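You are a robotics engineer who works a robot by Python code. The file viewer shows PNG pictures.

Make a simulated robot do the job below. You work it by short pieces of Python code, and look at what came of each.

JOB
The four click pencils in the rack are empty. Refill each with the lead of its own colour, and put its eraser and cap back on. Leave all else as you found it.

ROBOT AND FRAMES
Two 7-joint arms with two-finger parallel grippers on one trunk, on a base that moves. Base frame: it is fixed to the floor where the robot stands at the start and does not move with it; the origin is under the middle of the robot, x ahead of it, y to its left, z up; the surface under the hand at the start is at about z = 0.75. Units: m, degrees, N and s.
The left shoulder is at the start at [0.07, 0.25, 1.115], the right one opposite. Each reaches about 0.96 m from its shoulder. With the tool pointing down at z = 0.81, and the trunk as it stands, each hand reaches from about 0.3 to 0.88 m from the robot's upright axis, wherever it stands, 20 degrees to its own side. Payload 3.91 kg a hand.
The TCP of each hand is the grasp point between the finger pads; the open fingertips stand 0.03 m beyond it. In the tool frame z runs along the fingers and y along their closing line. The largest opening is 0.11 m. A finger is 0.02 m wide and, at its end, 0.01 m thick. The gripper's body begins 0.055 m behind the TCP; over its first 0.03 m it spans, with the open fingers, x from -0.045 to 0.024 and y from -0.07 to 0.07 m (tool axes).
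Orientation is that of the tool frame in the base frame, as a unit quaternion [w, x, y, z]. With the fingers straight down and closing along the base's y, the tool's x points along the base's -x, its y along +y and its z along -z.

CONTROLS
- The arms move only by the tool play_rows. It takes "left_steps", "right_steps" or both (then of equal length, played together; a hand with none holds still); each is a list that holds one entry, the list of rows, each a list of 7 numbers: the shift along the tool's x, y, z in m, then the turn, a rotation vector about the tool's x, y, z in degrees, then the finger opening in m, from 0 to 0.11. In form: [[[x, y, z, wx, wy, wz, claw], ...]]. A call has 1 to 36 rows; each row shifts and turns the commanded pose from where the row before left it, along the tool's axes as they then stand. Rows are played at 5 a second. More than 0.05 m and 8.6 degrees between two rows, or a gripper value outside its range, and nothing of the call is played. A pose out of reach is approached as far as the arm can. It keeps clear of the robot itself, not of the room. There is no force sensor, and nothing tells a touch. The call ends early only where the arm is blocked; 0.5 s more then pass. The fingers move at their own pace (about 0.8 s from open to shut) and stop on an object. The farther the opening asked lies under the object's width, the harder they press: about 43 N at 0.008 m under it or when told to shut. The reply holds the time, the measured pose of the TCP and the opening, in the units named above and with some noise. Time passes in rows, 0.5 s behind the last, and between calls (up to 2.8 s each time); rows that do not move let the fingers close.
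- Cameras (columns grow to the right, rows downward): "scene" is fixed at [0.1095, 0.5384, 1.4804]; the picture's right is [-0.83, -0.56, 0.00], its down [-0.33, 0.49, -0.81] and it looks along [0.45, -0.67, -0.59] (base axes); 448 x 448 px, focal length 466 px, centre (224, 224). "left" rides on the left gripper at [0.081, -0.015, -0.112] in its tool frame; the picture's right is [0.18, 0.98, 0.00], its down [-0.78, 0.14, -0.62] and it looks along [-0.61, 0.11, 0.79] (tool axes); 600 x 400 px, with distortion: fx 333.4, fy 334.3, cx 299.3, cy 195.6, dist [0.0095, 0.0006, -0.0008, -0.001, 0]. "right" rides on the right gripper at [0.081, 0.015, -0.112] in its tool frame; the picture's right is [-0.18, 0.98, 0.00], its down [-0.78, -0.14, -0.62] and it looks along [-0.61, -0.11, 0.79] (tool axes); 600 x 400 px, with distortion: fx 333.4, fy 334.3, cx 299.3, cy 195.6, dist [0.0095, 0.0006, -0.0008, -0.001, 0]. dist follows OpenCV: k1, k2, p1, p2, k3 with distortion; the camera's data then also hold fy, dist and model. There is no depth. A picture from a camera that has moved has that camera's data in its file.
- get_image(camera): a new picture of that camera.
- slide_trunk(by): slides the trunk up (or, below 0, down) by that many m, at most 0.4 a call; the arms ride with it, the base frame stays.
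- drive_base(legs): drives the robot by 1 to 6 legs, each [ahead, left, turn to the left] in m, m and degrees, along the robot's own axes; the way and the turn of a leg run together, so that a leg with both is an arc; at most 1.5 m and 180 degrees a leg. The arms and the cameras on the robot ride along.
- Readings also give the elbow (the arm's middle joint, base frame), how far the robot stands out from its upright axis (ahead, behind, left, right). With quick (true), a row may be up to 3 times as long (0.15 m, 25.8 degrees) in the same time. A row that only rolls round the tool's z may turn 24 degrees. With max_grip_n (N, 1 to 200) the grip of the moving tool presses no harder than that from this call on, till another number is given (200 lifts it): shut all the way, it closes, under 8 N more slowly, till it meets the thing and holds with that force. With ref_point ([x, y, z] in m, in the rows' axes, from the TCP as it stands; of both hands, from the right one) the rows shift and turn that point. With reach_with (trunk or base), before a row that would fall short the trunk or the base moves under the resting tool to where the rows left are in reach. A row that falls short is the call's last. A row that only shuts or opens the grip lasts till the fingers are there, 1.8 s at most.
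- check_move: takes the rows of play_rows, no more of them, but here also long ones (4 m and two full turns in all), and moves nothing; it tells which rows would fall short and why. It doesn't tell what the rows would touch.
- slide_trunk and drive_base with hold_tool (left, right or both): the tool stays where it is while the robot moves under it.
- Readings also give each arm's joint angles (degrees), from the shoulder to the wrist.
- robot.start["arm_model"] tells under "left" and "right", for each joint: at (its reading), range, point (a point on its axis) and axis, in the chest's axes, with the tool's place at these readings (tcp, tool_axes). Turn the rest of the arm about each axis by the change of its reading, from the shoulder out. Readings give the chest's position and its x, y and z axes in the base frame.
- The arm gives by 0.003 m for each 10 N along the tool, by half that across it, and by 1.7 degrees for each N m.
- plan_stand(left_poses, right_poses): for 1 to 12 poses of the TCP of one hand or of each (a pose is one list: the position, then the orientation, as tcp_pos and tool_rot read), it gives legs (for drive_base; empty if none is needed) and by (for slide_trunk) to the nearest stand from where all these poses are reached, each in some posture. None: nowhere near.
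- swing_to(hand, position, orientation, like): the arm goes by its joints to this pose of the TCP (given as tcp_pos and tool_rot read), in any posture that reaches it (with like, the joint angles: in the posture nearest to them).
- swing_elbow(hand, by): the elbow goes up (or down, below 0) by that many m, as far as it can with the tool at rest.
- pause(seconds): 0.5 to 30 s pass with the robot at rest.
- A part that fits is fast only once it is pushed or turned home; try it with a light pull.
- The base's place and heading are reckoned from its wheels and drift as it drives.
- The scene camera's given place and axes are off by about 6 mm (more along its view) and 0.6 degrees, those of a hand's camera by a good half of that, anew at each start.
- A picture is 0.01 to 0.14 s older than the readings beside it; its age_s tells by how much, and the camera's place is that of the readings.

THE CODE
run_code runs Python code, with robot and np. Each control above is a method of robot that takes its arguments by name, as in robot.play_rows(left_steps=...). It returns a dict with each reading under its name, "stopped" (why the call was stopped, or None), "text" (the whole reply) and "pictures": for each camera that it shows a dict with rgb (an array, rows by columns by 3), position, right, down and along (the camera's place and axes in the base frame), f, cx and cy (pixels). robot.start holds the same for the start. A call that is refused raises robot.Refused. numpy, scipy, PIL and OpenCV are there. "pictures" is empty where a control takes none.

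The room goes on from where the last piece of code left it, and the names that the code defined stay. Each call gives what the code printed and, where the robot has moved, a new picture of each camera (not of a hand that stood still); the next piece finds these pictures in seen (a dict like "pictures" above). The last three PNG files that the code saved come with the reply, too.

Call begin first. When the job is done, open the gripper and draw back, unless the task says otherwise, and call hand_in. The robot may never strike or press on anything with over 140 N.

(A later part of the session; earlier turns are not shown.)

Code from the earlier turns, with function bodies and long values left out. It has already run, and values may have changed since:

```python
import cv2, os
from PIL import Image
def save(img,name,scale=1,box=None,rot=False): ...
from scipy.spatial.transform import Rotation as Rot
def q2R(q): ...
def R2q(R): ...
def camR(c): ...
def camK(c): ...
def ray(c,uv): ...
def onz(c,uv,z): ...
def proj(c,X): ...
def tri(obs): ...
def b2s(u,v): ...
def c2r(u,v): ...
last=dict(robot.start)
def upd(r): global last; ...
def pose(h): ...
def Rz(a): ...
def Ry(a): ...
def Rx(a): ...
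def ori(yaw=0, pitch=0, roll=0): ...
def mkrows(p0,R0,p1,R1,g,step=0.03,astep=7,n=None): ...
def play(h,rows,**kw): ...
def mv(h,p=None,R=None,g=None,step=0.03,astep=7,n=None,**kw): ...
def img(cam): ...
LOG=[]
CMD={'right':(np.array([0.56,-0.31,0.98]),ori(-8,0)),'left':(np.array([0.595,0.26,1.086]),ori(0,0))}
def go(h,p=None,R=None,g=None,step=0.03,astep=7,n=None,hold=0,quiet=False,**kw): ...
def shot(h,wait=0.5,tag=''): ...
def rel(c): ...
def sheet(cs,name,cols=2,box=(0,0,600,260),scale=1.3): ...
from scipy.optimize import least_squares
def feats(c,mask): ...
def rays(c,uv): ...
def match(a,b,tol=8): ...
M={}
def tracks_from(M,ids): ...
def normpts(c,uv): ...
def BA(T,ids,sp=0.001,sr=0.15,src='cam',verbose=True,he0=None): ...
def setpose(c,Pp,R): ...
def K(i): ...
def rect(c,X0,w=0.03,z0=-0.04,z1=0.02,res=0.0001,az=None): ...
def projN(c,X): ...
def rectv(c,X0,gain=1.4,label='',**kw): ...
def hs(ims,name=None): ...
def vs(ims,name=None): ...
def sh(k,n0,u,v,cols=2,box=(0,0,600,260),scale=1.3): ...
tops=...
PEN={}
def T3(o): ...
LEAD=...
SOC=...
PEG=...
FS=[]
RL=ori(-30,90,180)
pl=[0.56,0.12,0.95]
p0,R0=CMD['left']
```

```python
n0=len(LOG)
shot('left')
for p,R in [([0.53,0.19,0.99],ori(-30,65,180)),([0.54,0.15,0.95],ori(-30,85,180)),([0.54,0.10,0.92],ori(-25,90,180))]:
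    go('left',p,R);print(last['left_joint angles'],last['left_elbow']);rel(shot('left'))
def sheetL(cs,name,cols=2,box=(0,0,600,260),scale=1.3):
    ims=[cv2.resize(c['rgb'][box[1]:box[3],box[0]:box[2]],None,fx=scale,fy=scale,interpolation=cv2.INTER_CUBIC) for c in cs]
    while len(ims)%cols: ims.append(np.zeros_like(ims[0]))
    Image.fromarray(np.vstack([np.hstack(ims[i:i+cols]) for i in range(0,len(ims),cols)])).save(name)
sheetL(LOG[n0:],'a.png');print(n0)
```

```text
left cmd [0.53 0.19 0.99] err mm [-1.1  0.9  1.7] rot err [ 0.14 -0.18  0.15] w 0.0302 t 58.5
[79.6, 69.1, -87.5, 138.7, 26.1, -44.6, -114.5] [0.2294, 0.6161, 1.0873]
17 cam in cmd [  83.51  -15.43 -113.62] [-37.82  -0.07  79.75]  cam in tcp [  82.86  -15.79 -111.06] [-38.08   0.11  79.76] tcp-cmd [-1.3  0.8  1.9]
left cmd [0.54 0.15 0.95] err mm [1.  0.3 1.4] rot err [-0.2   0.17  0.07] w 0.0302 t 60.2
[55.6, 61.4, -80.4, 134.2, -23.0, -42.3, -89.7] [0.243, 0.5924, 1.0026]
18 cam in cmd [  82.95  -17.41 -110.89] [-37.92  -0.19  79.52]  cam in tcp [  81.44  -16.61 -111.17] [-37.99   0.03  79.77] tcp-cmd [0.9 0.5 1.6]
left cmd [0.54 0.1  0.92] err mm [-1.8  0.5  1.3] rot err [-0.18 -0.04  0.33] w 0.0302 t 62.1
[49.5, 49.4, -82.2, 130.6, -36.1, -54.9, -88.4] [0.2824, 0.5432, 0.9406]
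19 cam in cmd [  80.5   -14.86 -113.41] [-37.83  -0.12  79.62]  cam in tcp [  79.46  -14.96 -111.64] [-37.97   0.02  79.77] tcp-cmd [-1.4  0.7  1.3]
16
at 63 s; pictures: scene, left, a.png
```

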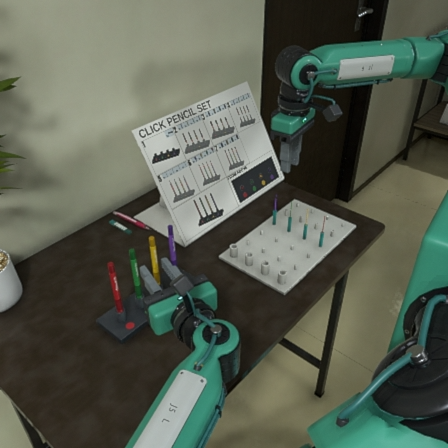

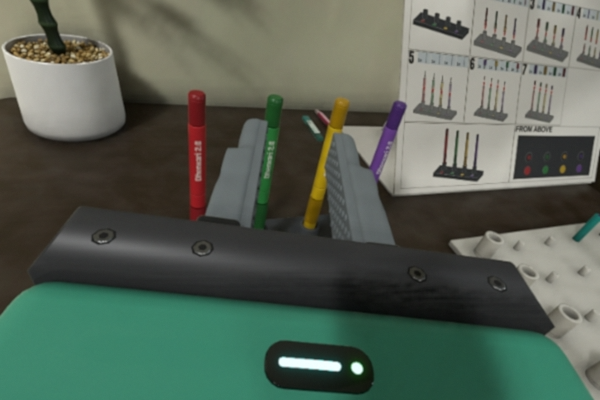

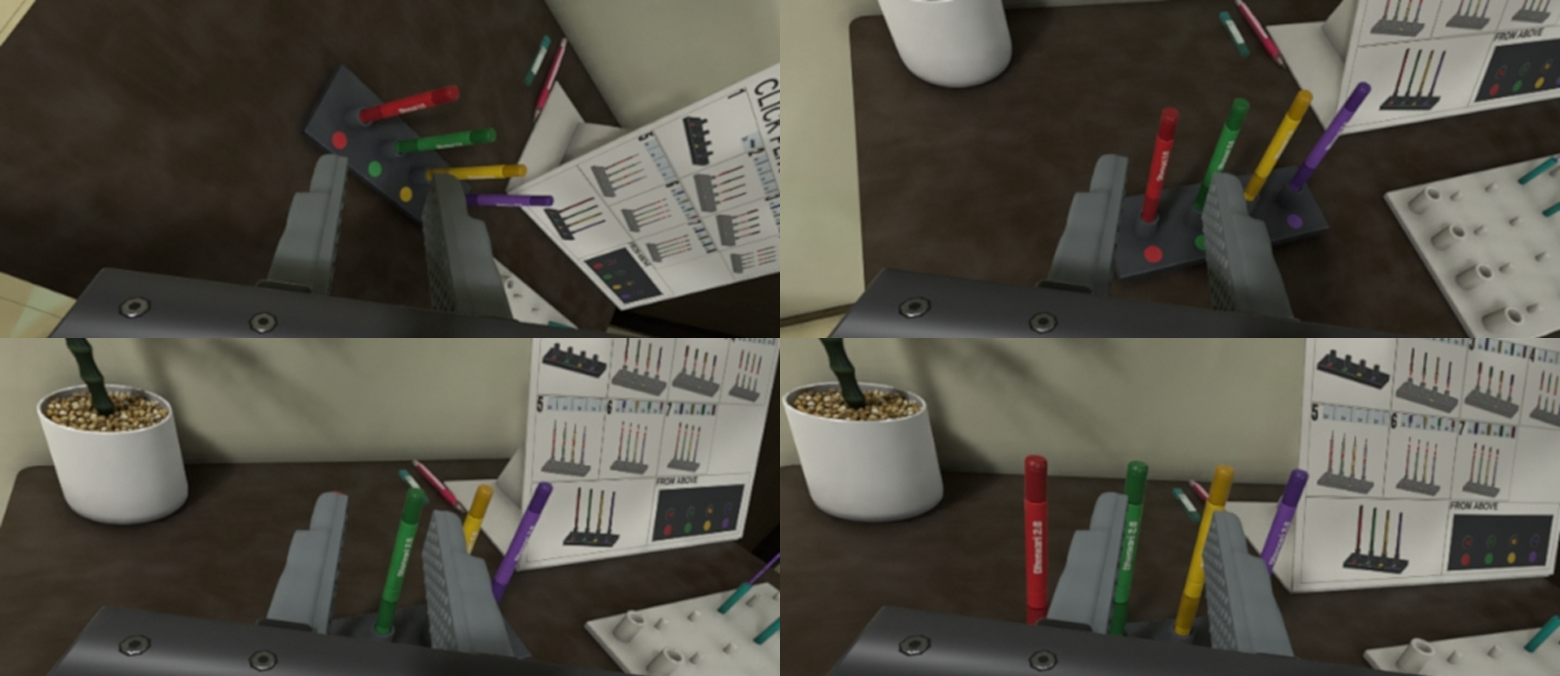

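```python
for p,R in [([0.55,0.02,0.90],ori(-15,85,180)),([0.53,0.0,0.93],ori(-45,65,180)),([0.55,0.07,0.93],ori(0,65,180))]:
    go('left',p,R);print(last['left_joint angles'],last['left_elbow']);rel(shot('left'))
def gmask(c):
    m=np.ones((400,600),np.uint8)*255
    if c['cam']=='right':
        cv2.fillPoly(m,[np.array([(0,400),(30,330),(80,262),(510,212),(560,280),(600,340),(600,400)])],0)
    else:
        cv2.fillPoly(m,[np.array([(0,400),(0,300),(25,270),(75,200),(525,255),(560,325),(600,380),(600,400)])],0)
    s=1 if c['cam']=='right' else -1
    # fingers from nominal geometry
    Rc=np.array([[-0.18*s,0.98,0],[-0.78,-0.14*s,-0.62],[-0.61,-0.11*s,0.79]]).T
    cc={'position':np.array([0.083,0.015*s,-0.114]),'right':Rc[:,0],'down':Rc[:,1],'along':Rc[:,2],'f':333.4,'cx':299.3,'cy':195.6}
    for sg in (1,-1):
        pts=np.array([[x,sg*(c['w']/2+y),z] for x in(-0.014,0.014) for y,z in[(-0.003,0.034),(0.013,0.034),(0.019,0.01),(0.028,-0.055),(-0.003,-0.055)]])
        cv2.fillConvexPoly(m,cv2.convexHull(projN(cc,pts).astype(np.int32)),0)
    return m
ids=list(range(12))+list(range(16,len(LOG)))
for k in ids:
    if 'ft' not in LOG[k]: LOG[k]['ft']=feats(LOG[k],gmask(LOG[k]))
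for a in ids:
    for b in ids:
        if a<b and (a,b) not in M: M[a,b]=match(LOG[a],LOG[b])
T=tracks_from(M,ids)
he,d,X,Pp,Rr_,e=BA(T,ids,sp=0.0008,sr=0.12)
for i,k in enumerate(ids):
    c=LOG[k];p,R=c['cmd'];p1,R1=c['tcp'];c['k']=setpose(c,Pp[i],Rr_[i])
    print(k,np.round(R.T@(Pp[i]-p)*1000,2),np.round(Rot.from_matrix(R.T@Rr_[i]).as_euler('xyz',degrees=True),2),np.round(R1.T@(Pp[i]-p1)*1000,2),np.round(Rot.from_matrix(R1.T@Rr_[i]).as_euler('xyz',degrees=True),2))
sheetL(LOG[-3:],'a.png')
```

```text
left cmd [0.55 0.02 0.9 ] err mm [ 1.7 -1.1  0.3] rot err [-0.14  0.17  0.04] w 0.0302 t 63.8
[49.0, 30.8, -82.4, 123.9, -29.9, -74.2, -98.4] [0.3377, 0.4392, 0.8871]
20 cam in cmd [  81.26  -15.51 -110.74] [-37.94   0.05  79.54]  cam in tcp [  80.68  -16.23 -112.38] [-37.87  -0.08  79.7 ] tcp-cmd [ 1.2 -1.6  0.4]
left cmd [0.53 0.   0.93] err mm [0.  0.2 1.5] rot err [0.1  0.05 0.03] w 0.0302 t 66.0
[70.4, 39.7, -86.7, 128.4, 18.1, -49.8, -116.6] [0.3712, 0.4926, 1.0083]
21 cam in cmd [  84.05  -13.58 -112.22] [-38.16  -0.24  79.72]  cam in tcp [  82.68  -13.62 -111.75] [-38.06  -0.18  79.71] tcp-cmd [0.  0.1 1.3]
left cmd [0.55 0.07 0.93] err mm [0.8 0.4 2.4] rot err [-0.19  0.07 -0.12] w 0.0302 t 68.3
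[63.7, 30.8, -81.7, 129.2, 2.9, -98.4, -96.5] [0.3874, 0.4406, 0.9587]
22 cam in cmd [  84.03  -16.6  -111.79] [-38.06   0.02  79.65]  cam in tcp [  81.36  -16.38 -111.66] [-37.91   0.11  79.75] tcp-cmd [0.7 0.2 2.3]
n 993 median err px 0.17118518246282166
he mm [[-0.0056  0.0598 -5.0792]
 [ 1.2614  2.9124 -2.7344]] deg [[-0.1594  0.5664 -0.1515]
 [-0.3469  0.0532 -0.0129]]
sd [[0.5469 0.7816 0.783  0.0836 0.0772 0.0753]
 [0.6368 0.6471 0.9253 0.0864 0.0762 0.0898]]
0 d mm [-0.22 -0.13  0.3 ] deg [ 0.01 -0.03  0.07] nobs 119
1 d mm [-0.79  0.46 -0.42] deg [-0.1   0.05  0.05] nobs 84
2 d mm [0.02 0.09 0.31] deg [-0.02  0.12  0.13] nobs 83
3 d mm [ 0.91  0.33 -0.02] deg [ 0.02 -0.01 -0.06] nobs 24
4 d mm [-0.34 -0.12  0.13] deg [0.08 0.07 0.03] nobs 49
5 d mm [-0.11 -0.1  -1.01] deg [-0.03 -0.05 -0.03] nobs 71
6 d mm [ 0.54 -0.01 -0.6 ] deg [ 0.06 -0.02 -0.01] nobs 105
7 d mm [0.29 1.16 0.11] deg [ 0.04 -0.    0.14] nobs 177
8 d mm [ 0.01 -1.18 -0.6 ] deg [-0.04 -0.09 -0.08] nobs 161
9 d mm [-0.36  0.46  1.24] deg [ 0.02  0.01 -0.17] nobs 90
10 d mm [-0.43 -1.13  0.45] deg [ 0.05 -0.08 -0.04] nobs 74
11 d mm [ 0.39 -0.09  0.44] deg [ 0.07  0.02 -0.01] nobs 94
16 d mm [ 0.16  0.33 -0.12] deg [ 0.05 -0.07 -0.04] nobs 124
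17 d mm [-0.45  0.3   0.09] deg [-0.04  0.03  0.06] nobs 76
18 d mm [-0.81  0.37 -0.31] deg [-0.06  0.01 -0.09] nobs 236
19 d mm [ 0.51 -0.2   0.11] deg [-0.04 -0.09  0.04] nobs 244
20 d mm [-0.08  0.28  0.34] deg [ 0.02  0.06 -0.02] nobs 139
21 d mm [ 0.37  0.06 -0.47] deg [ 0.05 -0.01  0.02] nobs 77
22 d mm [ 0.42 -0.88  0.04] deg [0.01 0.08 0.02] nobs 78
0 [  86.45   16.05 -116.43] [-38.39   0.59  99.86] [  85.53   15.16 -116.88] [-38.22   0.31  99.84]
1 [  84.24   16.45 -113.71] [-38.31   0.59  99.88] [  84.99   15.41 -115.73] [-38.04   0.28  99.86]
2 [  82.71   16.92 -117.63] [-37.93   0.3   99.85] [  84.54   15.88 -115.61] [-38.15   0.36  99.68]
3 [  84.02   16.32 -113.61] [-38.33   0.45  99.8 ] [  85.73   15.48 -116.49] [-38.21   0.34  99.84]
4 [  86.56   15.01 -114.08] [-37.92   0.33  99.73] [  84.74   14.05 -116.14] [-38.28   0.39  99.67]
5 [  87.57   13.82 -113.39] [-37.99   0.46  99.51] [  84.69   14.95 -116.72] [-38.06   0.26  99.77]
6 [  84.09   15.79 -112.15] [-38.02   0.44  99.79] [  84.08   15.5  -116.94] [-38.16   0.36  99.77]
7 [  87.87   14.64 -114.57] [-38.23   0.31  99.51] [  86.23   14.34 -116.2 ] [-38.23   0.39  99.66]
8 [  85.15   17.12 -114.76] [-38.23   0.32  99.68] [  84.95   14.95 -116.07] [-38.19   0.41  99.77]
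9 [  85.44   16.46 -117.52] [-38.3    0.41  99.97] [  84.9    15.74 -117.69] [-38.17   0.34  99.78]
10 [  86.15   16.6  -114.18] [-38.34   0.49  99.68] [  85.67   15.24 -116.97] [-38.28   0.26  99.73]
11 [  86.65   15.75 -114.9 ] [-37.98   0.39  99.73] [  84.41   14.06 -116.67] [-38.13   0.29  99.83]
16 [  82.2   -14.37 -117.01] [-38.3    0.02  79.48] [  82.58  -14.66 -114.13] [-38.24   0.05  79.62]
17 [  82.97  -14.1  -118.09] [-38.17  -0.06  79.64] [  82.34  -14.48 -115.53] [-38.42   0.11  79.65]
18 [  82.19  -15.97 -115.7 ] [-38.26  -0.06  79.43] [  80.68  -15.19 -115.98] [-38.33   0.16  79.68]
19 [  80.22  -13.54 -116.81] [-38.08  -0.11  79.58] [  79.19  -13.64 -115.05] [-38.22   0.04  79.72]
20 [  81.21  -14.41 -114.87] [-38.36   0.09  79.5 ] [  80.62  -15.12 -116.5 ] [-38.29  -0.04  79.66]
21 [  83.35  -12.51 -115.77] [-38.53  -0.25  79.71] [  81.98  -12.56 -115.3 ] [-38.43  -0.19  79.69]
22 [  83.87  -14.37 -115.37] [-38.49   0.02  79.61] [  81.19  -14.15 -115.25] [-38.34   0.11  79.71]
at 69 s; pictures: scene, left, a.png
```

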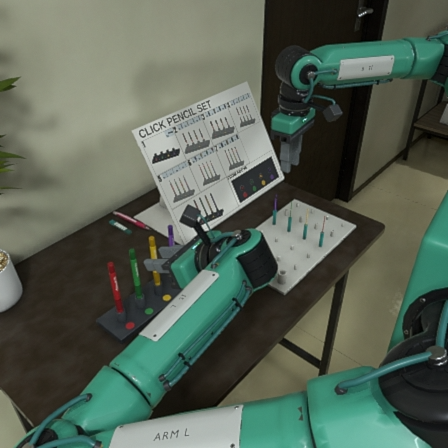

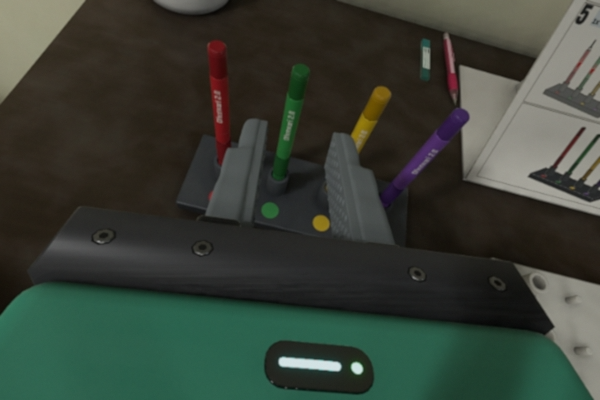

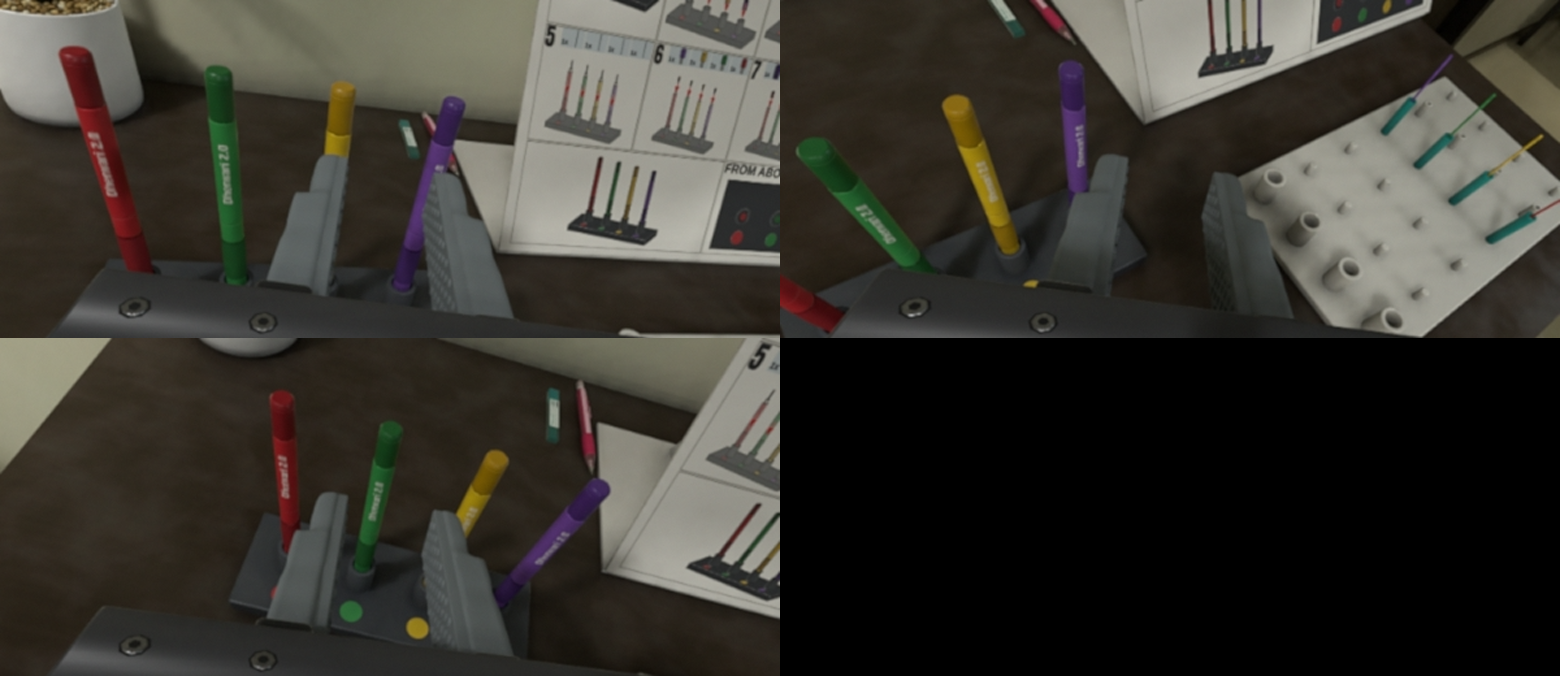

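```python
HE={'right':he[0].copy(),'left':he[1].copy()}
TC={}
for h in HE:
    ps=[];Rs=[]
    for k in ids:
        c=LOG[k]
        if c['cam']==h:
            p1,R1=c['tcp'];ps.append(R1.T@(c['k']['position']-p1));Rs.append(R1.T@camR(c['k']))
    TC[h]=(np.mean(ps,0),Rot.from_matrix(Rs).mean().as_matrix());print(h,TC[h])
def toolcam(c): return setpose(c,*TC[c['cam']])
def fingerview(c,x=0.010,res=0.00015):
    cc=toolcam(c);s=-1 if c['cam']=='right' else 1
    ys=np.arange(-0.045,0.045,res);zs=np.arange(-0.035,0.045,res)
    Y,Z=np.meshgrid(ys,zs);uv=projN(cc,np.c_[np.full(Y.size,x),Y.ravel(),Z.ravel()]).reshape(Y.shape+(2,)).astype(np.float32)
    im=cv2.remap(c['rgb'],uv[...,0],uv[...,1],cv2.INTER_CUBIC);im=np.clip(255*(im/255.*1.3)**0.8,0,255).astype(np.uint8)
    for y in (-c['w']/2,0,c['w']/2):
        u=int(round((y-ys[0])/res))
        for v in range(0,im.shape[0],10): cv2.line(im,(u,v),(u,v+2),(255,0,0),1)
    for z in (0,0.01,0.02,0.03):
        v=int(round((z-zs[0])/res))
        for u in range(0,im.shape[1],10): cv2.line(im,(u,v),(u+2,v),(255,0,0),1)
    for y in np.arange(-0.04,0.041,0.005):
        u=int(round((y-ys[0])/res));cv2.line(im,(u,0),(u,10),(0,255,255),1)
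    return im
vs([hs([fingerview(FS[2]),fingerview(FS[3])]),hs([fingerview(FS[4]),fingerview(LOG[20])])],'a.png')
for k,o in tops.items():
    Xk,e=tri([sh(a,6,u,v) for a,u,v in o]);PEN[k]=Xk;print(k,Xk)
hs([rectv(K(i),PEN['green'],z0=-0.05,z1=0.01,res=0.0001,w=0.022) for i in (7,8,9,17,19,20,22)],'b.png');
```

```text
right (array([ 0.085 ,  0.0151, -0.1165]), array([[-0.1696, -0.7741, -0.6099],
       [ 0.9855, -0.1369, -0.1003],
       [-0.0058, -0.6181,  0.7861]]))
left (array([ 0.0812, -0.0143, -0.1154]), array([[ 0.1792, -0.7719, -0.61  ],
       [ 0.9838,  0.1402,  0.1116],
       [-0.0006, -0.6201,  0.7845]]))
purple [ 0.6225 -0.0272  0.9137]
yellow [0.6281 0.0222 0.9139]
green [0.6342 0.0721 0.9137]
red [0.6405 0.1213 0.9137]
at 69 s; pictures: a.png, b.png
```

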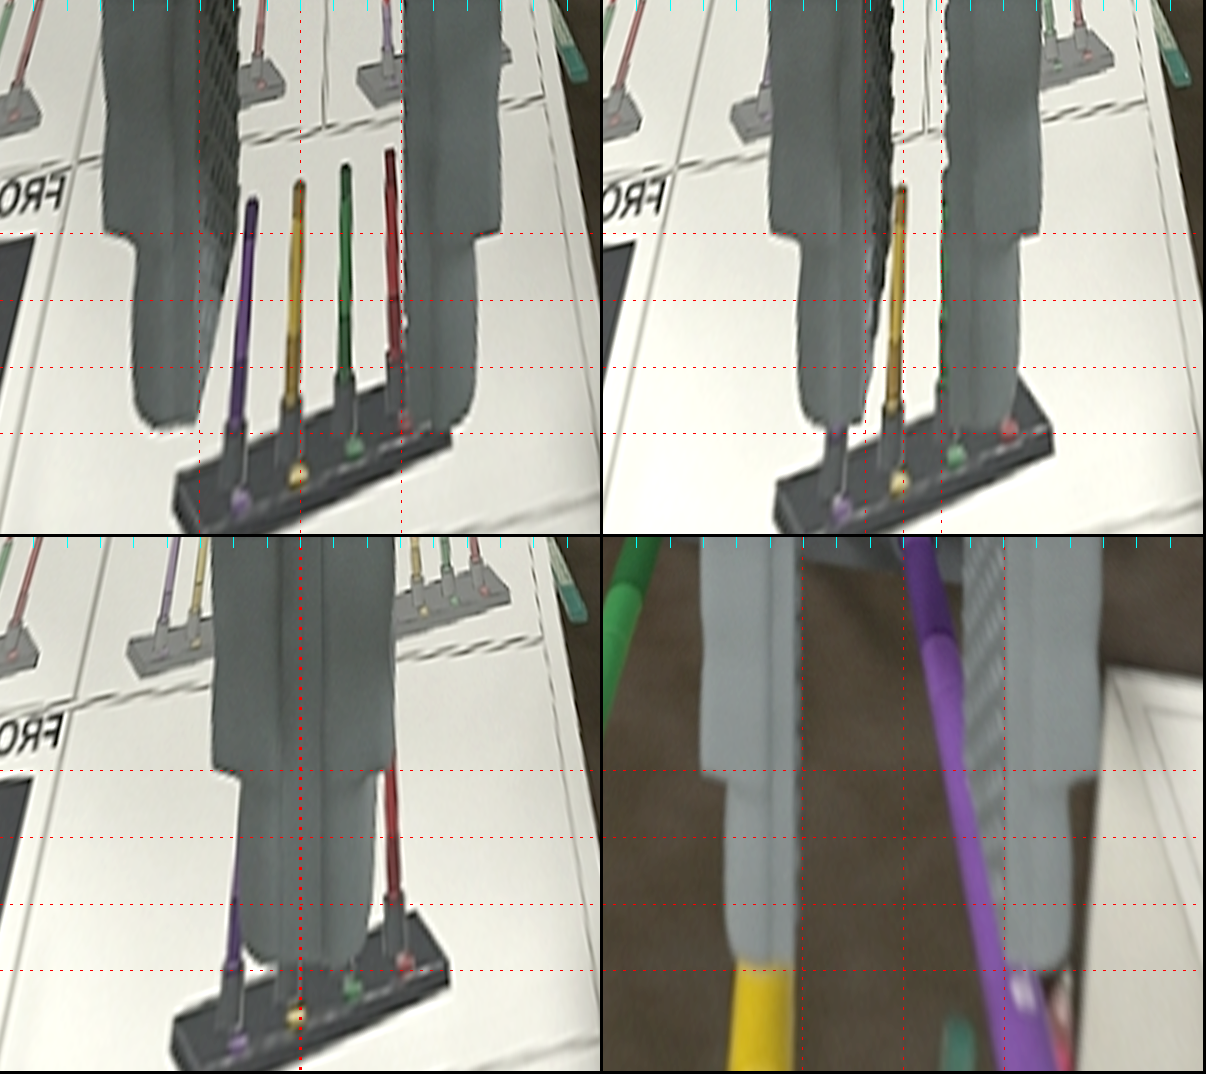

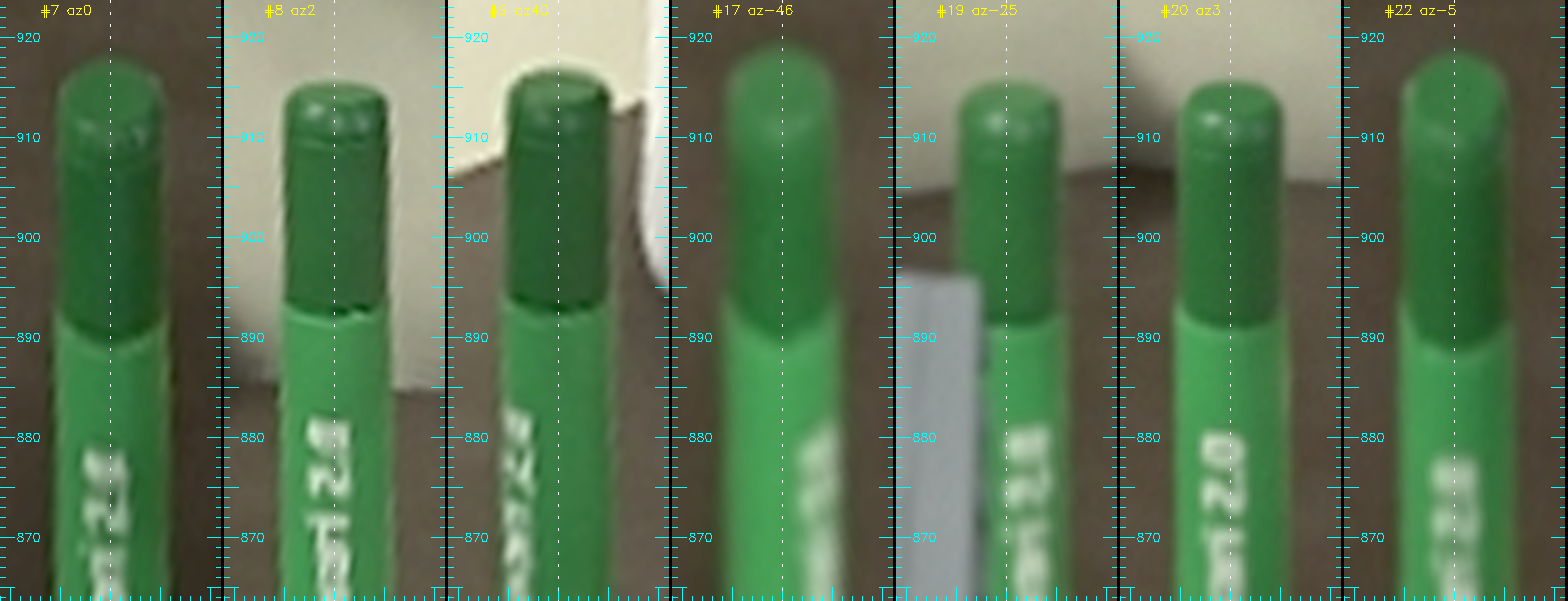

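```python
def buildmap(T,X,e):
    D=[];XX=[];TI=[];j=0
    for ti,((X0,t),Xk) in enumerate(zip(T,X)):
        ee=e[j:j+len(t)];j+=len(t)
        good=[x for x,a in zip(t,ee) if a<2.5]
        if len(good)<2: continue
        vs_=np.array([(Xk-LOG[x[0]]['k']['position']) for x in good]);vs_/=np.linalg.norm(vs_,axis=1,keepdims=True)
        if np.degrees(np.arccos(np.clip((vs_@vs_.T).min(),-1,1)))<6: continue
        for x in good:
            uv,dd=LOG[x[0]]['ft'];ii=np.where(np.abs(uv-np.array(x[1:])).max(1)<0.011)[0]
            for i in ii: D.append(dd[i]);XX.append(Xk);TI.append(ti)
    return np.array(D),np.array(XX),np.array(TI)
he,d,X,Pp,Rr_,e=BA(T,ids,sp=0.0008,sr=0.12,verbose=False)
MAP=buildmap(T,X,e);print(len(set(MAP[2])))
def prior(c):
    h=c['cam'];R=camR(c)
    Pa=c['position']+R@HE[h][:3];Ra=R@Rot.from_rotvec(HE[h][3:]).as_matrix()
    p1,R1=c['tcp'];Pb=p1+R1@TC[h][0];Rb=R1@TC[h][1]
    return (Pa+Pb)/2,Rot.from_matrix([Ra,Rb]).mean().as_matrix()
def tcp_of(k):
    h=k['cam'];R=camR(k)@TC[h][1].T;return k['position']-R@TC[h][0],R
def loc(c,verbose=True,extra=None):
    if 'ft' not in c: c['ft']=feats(c,gmask(c))
    P0,R0=prior(c);k=setpose(c,P0,R0)
    uv,dd=c['ft'];D,XX,TI=MAP
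    front=(XX-P0)@R0[:,2]>0.05
    pr=projN(k,XX)
    Sx=D@dd.T;dist=np.linalg.norm(pr[:,None]-uv[None],axis=2)
    Sx[dist>5]=0;Sx[~front]=0
    j=Sx.argmax(1);s=Sx.max(1);best={}
    for i in np.where(s>0.88)[0]:
        if TI[i] not in best or s[i]>s[best[TI[i]]]: best[TI[i]]=i
    ii=np.array(list(best.values()),int)
    Xm=XX[ii];um=uv[j[ii]]
    h=c['cam'];piv=P0-R0@TC[h][1].T@TC[h][0]
    def mk(x):
        dR=Rot.from_rotvec(x[3:]).as_matrix();return setpose(c,piv+x[:3]+dR@(P0-piv),dR@R0)
    w=np.ones(len(ii));x=np.zeros(6)
    for it in range(6):
        def res(x):
            kk=mk(x)
            r=((projN(kk,Xm)-um)/0.45*w[:,None]).ravel() if len(ii) else np.zeros(0)
            if extra is not None: r=np.r_[r,extra(kk)]
            return np.r_[r,x[:3]/0.0005,x[3:]/np.radians(0.08)]
        x=least_squares(res,x,x_scale=1e-3,method='lm').x
        ee=np.linalg.norm(projN(mk(x),Xm)-um,axis=1) if len(ii) else np.zeros(0)
        w=1/np.sqrt(1+(ee/max(0.5,2-0.5*it))**2)**(1 if it<3 else 2)
    c['k']=mk(x);c['true']=tcp_of(c['k']);c['ninl']=int((ee<1).sum())
    if verbose: print('#%d'%c['id'],h,'inl',c['ninl'],'/',len(ii),'dprior mm',np.round(x[:3]*1000,2),'true tcp',c['true'][0],'true-cmd',np.round((c['true'][0]-c['cmd'][0])*1000,2),np.round(np.degrees(Rot.from_matrix(c['true'][1]@c['cmd'][1].T).as_rotvec()),2))
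    return c['k']
def look(h,wait=0.5,tag='',verbose=True):
    c=shot(h,wait,tag);loc(c,verbose);return c
OFF={'right':np.array([-0.0005,0.001,-0.002]),'left':np.array([0,0,0.0015])}
def gt(h,p,R=None,**kw): return go(h,np.array(p)-OFF[h],R,**kw)
def servo(h,p,R=None,tol=0.0003,it=3,**kw):
    p=np.array(p,float)
    for i in range(it):
        gt(h,p,R,quiet=True,**kw);c=look(h)
        OFF[h]=c['true'][0]-c['cmd'][0]
        er=c['true'][0]-p
        if np.linalg.norm(er)<tol: break
    print('  servo err mm',np.round(er*1000,2));return c
AZL=-30;RL=ori(AZL,90,180);ZH=0.857
def lhold(col,back=0.0,dz=0.0):
    return np.r_[PEN[col][:2],ZH+dz]-RL[:,2]*(0.015+back)
gt('left',lhold('purple',0.075,0.04),RL,g=0.028)
c=servo('left',lhold('purple',0.06),RL);print(last['left_joint angles'],last['left_elbow'])
```

```text
668
left cmd [0.5446 0.0178 0.8955] err mm [-0.7  1.6 -0.7] rot err [0.01 0.33 0.08] w 0.0286 t 70.4
#23 left inl 89 / 123 dprior mm [-0.65  1.06  0.07] true tcp [0.5563 0.0097 0.8565] true-cmd [-1.25 -0.56  1.  ] [-0.06  0.36  0.02]
#24 left inl 81 / 115 dprior mm [-0.21 -0.31 -0.34] true tcp [0.5581 0.0112 0.8578] true-cmd [-0.77  0.35  1.77] [-0.06  0.36  0.07]
#25 left inl 79 / 107 dprior mm [-0.56  0.07  0.17] true tcp [0.5582 0.01   0.8569] true-cmd [-0.19  0.08  1.68] [-0.05  0.4   0.04]
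  servo err mm [ 0.58 -0.27 -0.09]
[54.4, 35.8, -93.5, 117.4, -42.1, -55.3, -80.9] [0.3415, 0.4691, 0.9159]
at 74 s; pictures: scene, left
```

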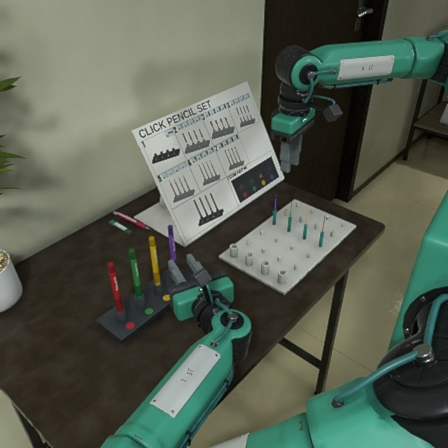

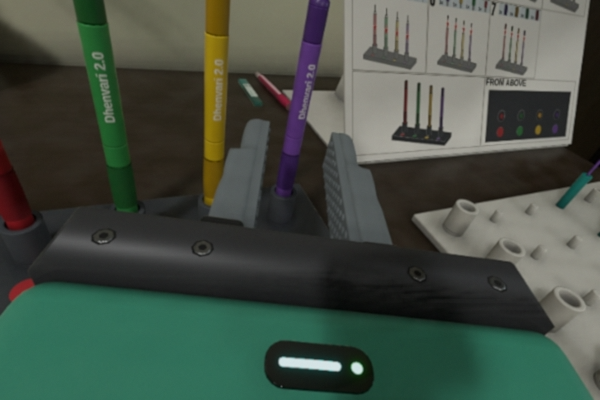

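```python
ZH=0.868
cl=servo('left',lhold('purple',0.0),RL,step=0.015,it=2)
RR=ori(55,0)
gt('right',[0.58,-0.12,1.0],ori(30,0),g=0.026)
gt('right',np.r_[PEN['purple'][:2],0.99],RR)
cr=servo('right',np.r_[PEN['purple'][:2],0.958],RR,it=2);print(last['right_joint angles'],last['right_elbow'])
cl=look('left')
hs([rectv(c['k'],PEN['purple'],z0=-0.06,z1=0.03,res=0.0001,w=0.06) for c in (cl,cr)],'a.png');
```

```text
#26 left inl 94 / 131 dprior mm [ 0.4   0.82 -0.58] true tcp [ 0.607  -0.0202  0.8677] true-cmd [-2.77 -0.43  1.35] [-0.01  0.36  0.12]
#27 left inl 89 / 128 dprior mm [-0.11  0.05 -0.26] true tcp [ 0.6105 -0.0199  0.8674] true-cmd [-1.83 -0.65  0.71] [-0.04  0.34  0.08]
  servo err mm [ 0.94 -0.23 -0.64]
right cmd [ 0.5805 -0.121   1.002 ] err mm [-1.3  4.9 -4.8] rot err [-0.14  0.08  0.02] w 0.0257 t 79.4
right cmd [ 0.623  -0.0282  0.992 ] err mm [-3.  -0.7 -0.2] rot err [-0.11  0.2   0.28] w 0.0257 t 80.7
#28 right inl 4 / 25 dprior mm [ 0.52 -0.38  0.35] true tcp [ 0.6197 -0.0252  0.9601] true-cmd [-3.36  2.99  0.05] [0.02 0.09 0.13]
#29 right inl 6 / 25 dprior mm [ 0.22 -0.6   0.15] true tcp [ 0.6241 -0.0283  0.9583] true-cmd [-1.79  1.9   0.4 ] [-0.01  0.14  0.14]
  servo err mm [ 1.57 -1.09  0.34]
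[96.8, 18.8, -94.0, 85.4, -83.6, 88.6, -168.9] [0.4539, -0.3591, 1.1573]
#30 left inl 81 / 121 dprior mm [-0.61  0.16 -0.3 ] true tcp [ 0.6105 -0.0188  0.8678] true-cmd [-1.81  0.51  1.14] [-0.12  0.34  0.07]
at 84 s; pictures: scene, right, left, a.png
```

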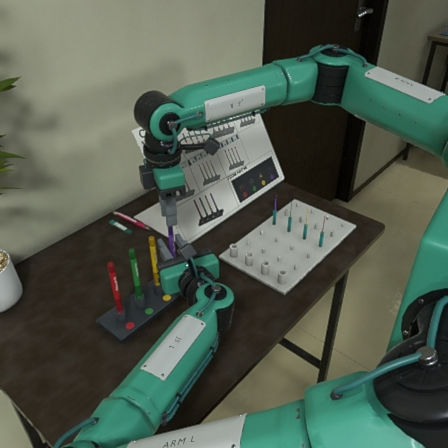

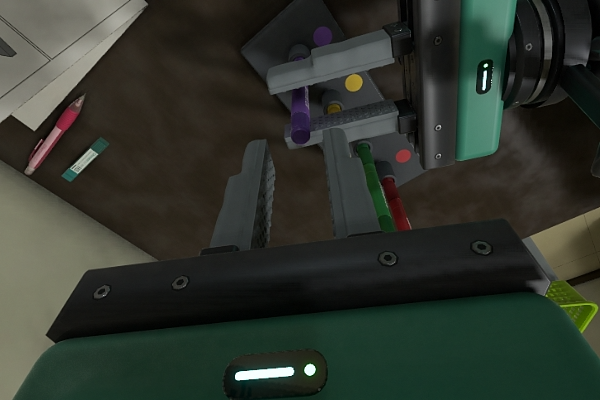

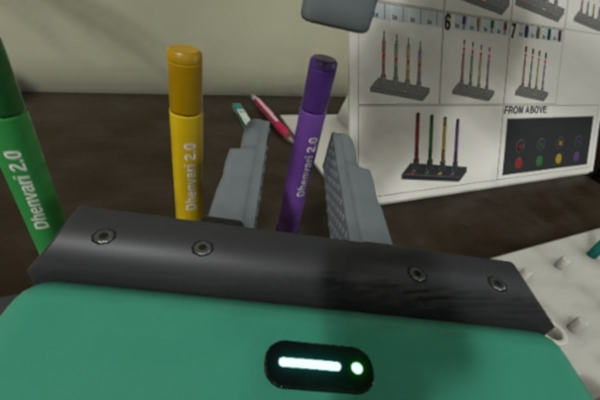

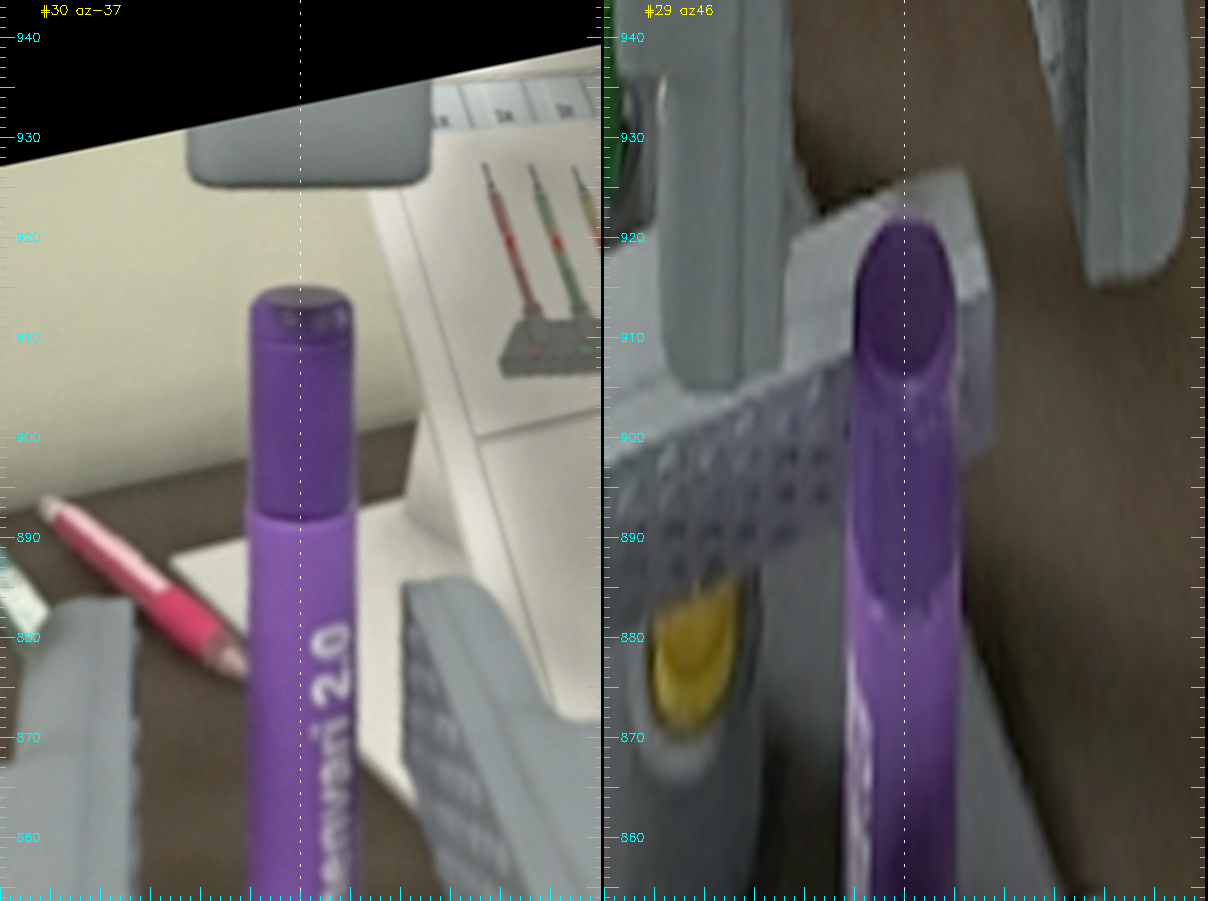

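```python
RR=ori(45,0)
gt('right',np.r_[PEN['purple'][:2],0.956],RR);print(last['right_joint angles'])
def gray(c): return cv2.cvtColor(c['rgb'],cv2.COLOR_RGB2GRAY).astype(np.float32)
def track(c0,c1,uv,hw=(14,14),init=(0,0)):
    u,v=int(uv[0]),int(uv[1]);a=gray(c0)[v-hw[1]:v+hw[1]+1,u-hw[0]:u+hw[0]+1];b=gray(c1)
    W=np.array([[1,0,u-hw[0]+init[0]],[0,1,v-hw[1]+init[1]]],np.float32)
    try: cc,W=cv2.findTransformECC(a,b,W,cv2.MOTION_TRANSLATION,(3,60,1e-5),None,3)
    except Exception as ex: return np.array([np.nan,np.nan])
    return W[:,2]-[u-hw[0],v-hw[1]]
c0=shot('right');k0=loc(c0);uvp=projN(k0,PEN['purple'])[0];p0=CMD['right'][0].copy()
seq=[(0,0.3),(0,0.6),(0,0.9),(0,1.2),(0,0.9),(0,0.6),(0,0.3),(0,0),(0.3,0),(0.6,0),(0.9,0),(0.6,0),(0.3,0),(0,0),(0,0),(0,0)]
for a,b in seq:
    go('right',p0+RR@np.array([a,b,0])/1000,quiet=True);c=shot('right')
    s=track(c0,c,uvp,(12,14))
    dX=onz(k0,uvp,0.9137)-onz(k0,uvp+s,0.9137)
    print((a,b),'seen',np.round(RR.T@dX*1000,2)[:2],'read',np.round(RR.T@(c['tcp'][0]-c0['tcp'][0])*1000,2),'cam',np.round(RR.T@(c['position']-c0['position'])*1000,2),c['q'])
```

```text
right cmd [ 0.6243 -0.0291  0.9556] err mm [-1.7  1.2 -2.8] rot err [-0.09  0.21  0.18] w 0.0257 t 84.5
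[96.6, 18.7, -94.4, 85.6, -83.6, 88.2, -158.6]
#31 right inl 7 / 35 dprior mm [ 0.32 -0.67  0.72] true tcp [ 0.6225 -0.0277  0.954 ] true-cmd [-1.82  1.44 -1.6 ] [-0.02  0.24  0.17]
(0, 0.3) seen [-0.06 -0.07] read [ 0.07 -0.07  0.  ] cam [ 0.07 -0.07  0.  ] [96.6, 18.7, -94.4, 85.6, -83.6, 88.2, -158.7]
(0, 0.6) seen [0.29 0.59] read [-0.28  0.85 -0.9 ] cam [ 0.42 -0.    0.5 ] [96.5, 18.7, -94.4, 85.7, -83.7, 88.2, -158.6]
(0, 0.9) seen [-0.36  0.82] read [-1.06  1.06 -2.9 ] cam [ 0.14  0.42 -1.4 ] [96.6, 18.6, -94.3, 85.6, -83.6, 88.3, -158.6]
(0, 1.2) seen [-0.32  0.83] read [-0.42  1.84 -1.5 ] cam [ 0.14  0.42 -1.3 ] [96.6, 18.6, -94.3, 85.6, -83.6, 88.3, -158.6]
(0, 0.9) seen [-0.36  0.24] read [-0.35  1.2  -1.6 ] cam [ 0.21 -0.21 -1.4 ] [96.6, 18.7, -94.3, 85.6, -83.6, 88.3, -158.6]
(0, 0.6) seen [-0.31 -0.22] read [-1.41  0.14 -0.9 ] cam [ 1.06 -0.92 -1.3 ] [96.6, 18.7, -94.3, 85.6, -83.6, 88.3, -158.7]
(0, 0.3) seen [-0.29 -0.17] read [-1.41  0.14 -0.9 ] cam [ 1.06 -0.92 -1.3 ] [96.6, 18.7, -94.3, 85.6, -83.6, 88.3, -158.7]
(0, 0) seen [-0.33 -0.16] read [-1.41  0.14 -0.9 ] cam [ 1.06 -0.92 -1.3 ] [96.6, 18.7, -94.3, 85.6, -83.6, 88.3, -158.7]
(0.3, 0) seen [-0.32 -0.51] read [-1.34 -0.21 -0.9 ] cam [ 1.13 -1.27 -1.3 ] [96.6, 18.7, -94.3, 85.5, -83.6, 88.3, -158.7]
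(0.6, 0) seen [-0.76 -0.97] read [-0.35 -0.78 -2.  ] cam [ 0.78 -1.91 -1.8 ] [96.7, 18.7, -94.3, 85.5, -83.5, 88.4, -158.8]
(0.9, 0) seen [ 0.09 -1.17] read [ 0.85 -0.99 -3.3 ] cam [ 0.42 -1.13 -1.6 ] [96.7, 18.9, -94.3, 85.7, -83.5, 88.4, -158.7]
(0.6, 0) seen [ 0.45 -0.5 ] read [ 0.92  1.06 -1.8 ] cam [ 0.99 -1.27 -1.8 ] [96.6, 18.8, -94.3, 85.7, -83.6, 88.3, -158.7]
(0.3, 0) seen [ 0.43 -0.54] read [ 0.92  1.06 -1.8 ] cam [ 1.06 -1.34 -1.9 ] [96.6, 18.8, -94.3, 85.7, -83.6, 88.3, -158.7]
(0, 0) seen [0.75 0.15] read [ 0.14  1.13 -0.8 ] cam [ 0.14 -0.71  0.  ] [96.6, 18.8, -94.3, 85.8, -83.7, 88.2, -158.6]
(0, 0) seen [0.78 0.13] read [ 0.14  1.13 -0.8 ] cam [ 0.14 -0.71  0.  ] [96.6, 18.8, -94.3, 85.8, -83.7, 88.2, -158.6]
(0, 0) seen [0.79 0.13] read [ 0.14  1.13 -0.8 ] cam [ 0.14 -0.71  0.  ] [96.6, 18.8, -94.3, 85.8, -83.7, 88.2, -158.6]
at 99 s; pictures: scene, right
```

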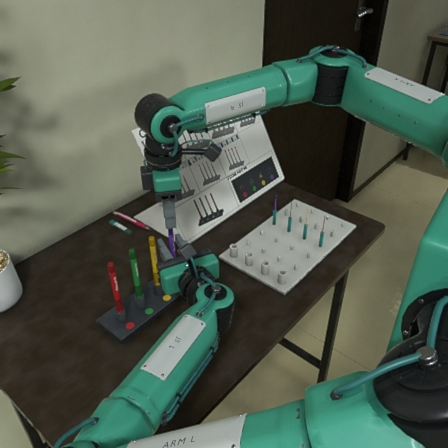

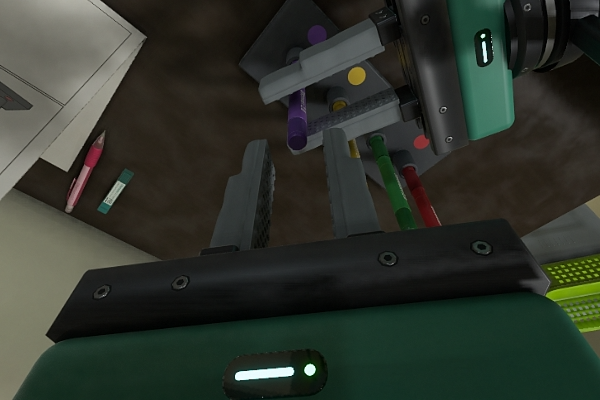

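```python
from scipy.ndimage import gaussian_filter1d
def edges(k,X0,za,zb,r,search=0.003,tolr=0.0007):
    X0=np.array([X0[0],X0[1],0.]);res=0.00005
    im,us,zs,rr,d=rect(k,X0,w=2*(r+search+0.002),z0=za,z1=zb,res=res)
    f=np.sqrt(im.astype(np.float32)+4)
    g=np.linalg.norm(gaussian_filter1d(gaussian_filter1d(f,6,axis=0),5,axis=1,order=1),axis=2).mean(0)
    best=(-1,0,0)
    for w in range(int((2*r-tolr)/res),int((2*r+tolr)/res)+1):
        s=np.sqrt(g[:-w]*g[w:]);cen=(us[:-w]+us[w:])/2
        s[np.abs(cen)>search]=0;i=s.argmax()
        if s[i]>best[0]: best=(s[i],cen[i],w*res)
    return best[1],best[2],rr,d,best[0]
def axis_from(obs,X0):
    A=[];b=[]
    for k,(u,w,rr,d,s) in obs:
        Q=np.array([X0[0],X0[1],0])+u*rr;dd=(Q-k['position'])[:2];dd/=np.linalg.norm(dd);n=np.array([dd[1],-dd[0]])
        A.append(n);b.append(n@Q[:2])
    return np.linalg.lstsq(np.array(A),np.array(b),rcond=None)[0]
def left_offset(col,c):
    k=c['k'];u,w,rr,d,s=edges(k,PEN[col],0.866,0.878,0.0056)
    Q=np.r_[PEN[col][:2],0.872]+u*rr;p,R=c['true'];q=R.T@(Q-p)
    print('  barrel seen: u %.2f w %.2f; in left tool mm'%(u*1000,w*1000),np.round(q*1000,2));return q
def left_center(col,tol=0.00035,it=4):
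    for i in range(it):
        c=look('left');q=left_offset(col,c)
        if abs(q[1]+0.0002)<tol: break
        if i<it-1: go('left',CMD['left'][0]+RL[:,1]*(q[1]+0.0002)*0.8,quiet=True)
    return c
col='purple'
cl=left_center(col)
go('left',g=0.016,hold=2,quiet=True)
go('left',g=0.0,hold=5,max_grip_n=25)
cl=look('left');left_offset(col,cl)
gt('right',np.r_[PEN[col][:2],0.932],RR,step=0.01)
cr=look('right');cl=look('left')
hs([rectv(c['k'],PEN[col],z0=-0.06,z1=0.03,res=0.0001,w=0.06) for c in (cl,cr)],'a.png');
```

```text
#48 left inl 80 / 109 dprior mm [-0.45  0.05 -0.38] true tcp [ 0.6107 -0.0189  0.8677] true-cmd [-1.65  0.4   1.07] [-0.12  0.36  0.06]
  barrel seen: u 0.20 w 11.10; in left tool mm [ 4.34  1.51 14.4 ]
#49 left inl 90 / 118 dprior mm [-0.12 -0.32 -0.06] true tcp [ 0.6102 -0.0215  0.8681] true-cmd [-1.48 -1.    1.43] [-0.08  0.39  0.15]
  barrel seen: u 0.55 w 11.10; in left tool mm [ 4.   -0.62 13.52]
#50 left inl 87 / 123 dprior mm [-0.12 -0.23  0.  ] true tcp [ 0.6101 -0.0214  0.8681] true-cmd [-1.65 -1.21  1.49] [-0.07  0.38  0.15]
  barrel seen: u 0.50 w 11.10; in left tool mm [ 3.94 -0.6  13.57]
#51 left inl 91 / 122 dprior mm [ 0.31  0.71 -0.07] true tcp [ 0.6108 -0.0203  0.8678] true-cmd [-1.13 -0.39  1.18] [-0.12  0.37  0.11]
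  barrel seen: u 0.40 w 11.10; in left tool mm [ 4.23  0.58 13.53]
left cmd [ 0.612  -0.0199  0.8667] err mm [-2.2 -1.1  1. ] rot err [-0.11  0.2   0.  ] w 0.0099 t 105.6
#52 left inl 89 / 120 dprior mm [0.78 0.52 0.64] true tcp [ 0.6105 -0.0204  0.8679] true-cmd [-1.45 -0.5   1.24] [-0.05  0.15  0.03]
  barrel seen: u 0.05 w 10.50; in left tool mm [ 4.14 -0.05 13.81]
right cmd [ 0.6243 -0.0291  0.9316] err mm [-0.6  0.8 -3.5] rot err [-0.09  0.21  0.18] w 0.0257 t 107.1
#53 right inl 8 / 34 dprior mm [-0.09 -0.6   0.3 ] true tcp [ 0.6237 -0.0288  0.9297] true-cmd [-0.58  0.34 -1.94] [0.   0.21 0.14]
#54 left inl 80 / 110 dprior mm [0.7  0.5  0.68] true tcp [ 0.6104 -0.0204  0.8679] true-cmd [-1.54 -0.54  1.28] [-0.03  0.15  0.04]
at 108 s; pictures: scene, right, left, a.png
```

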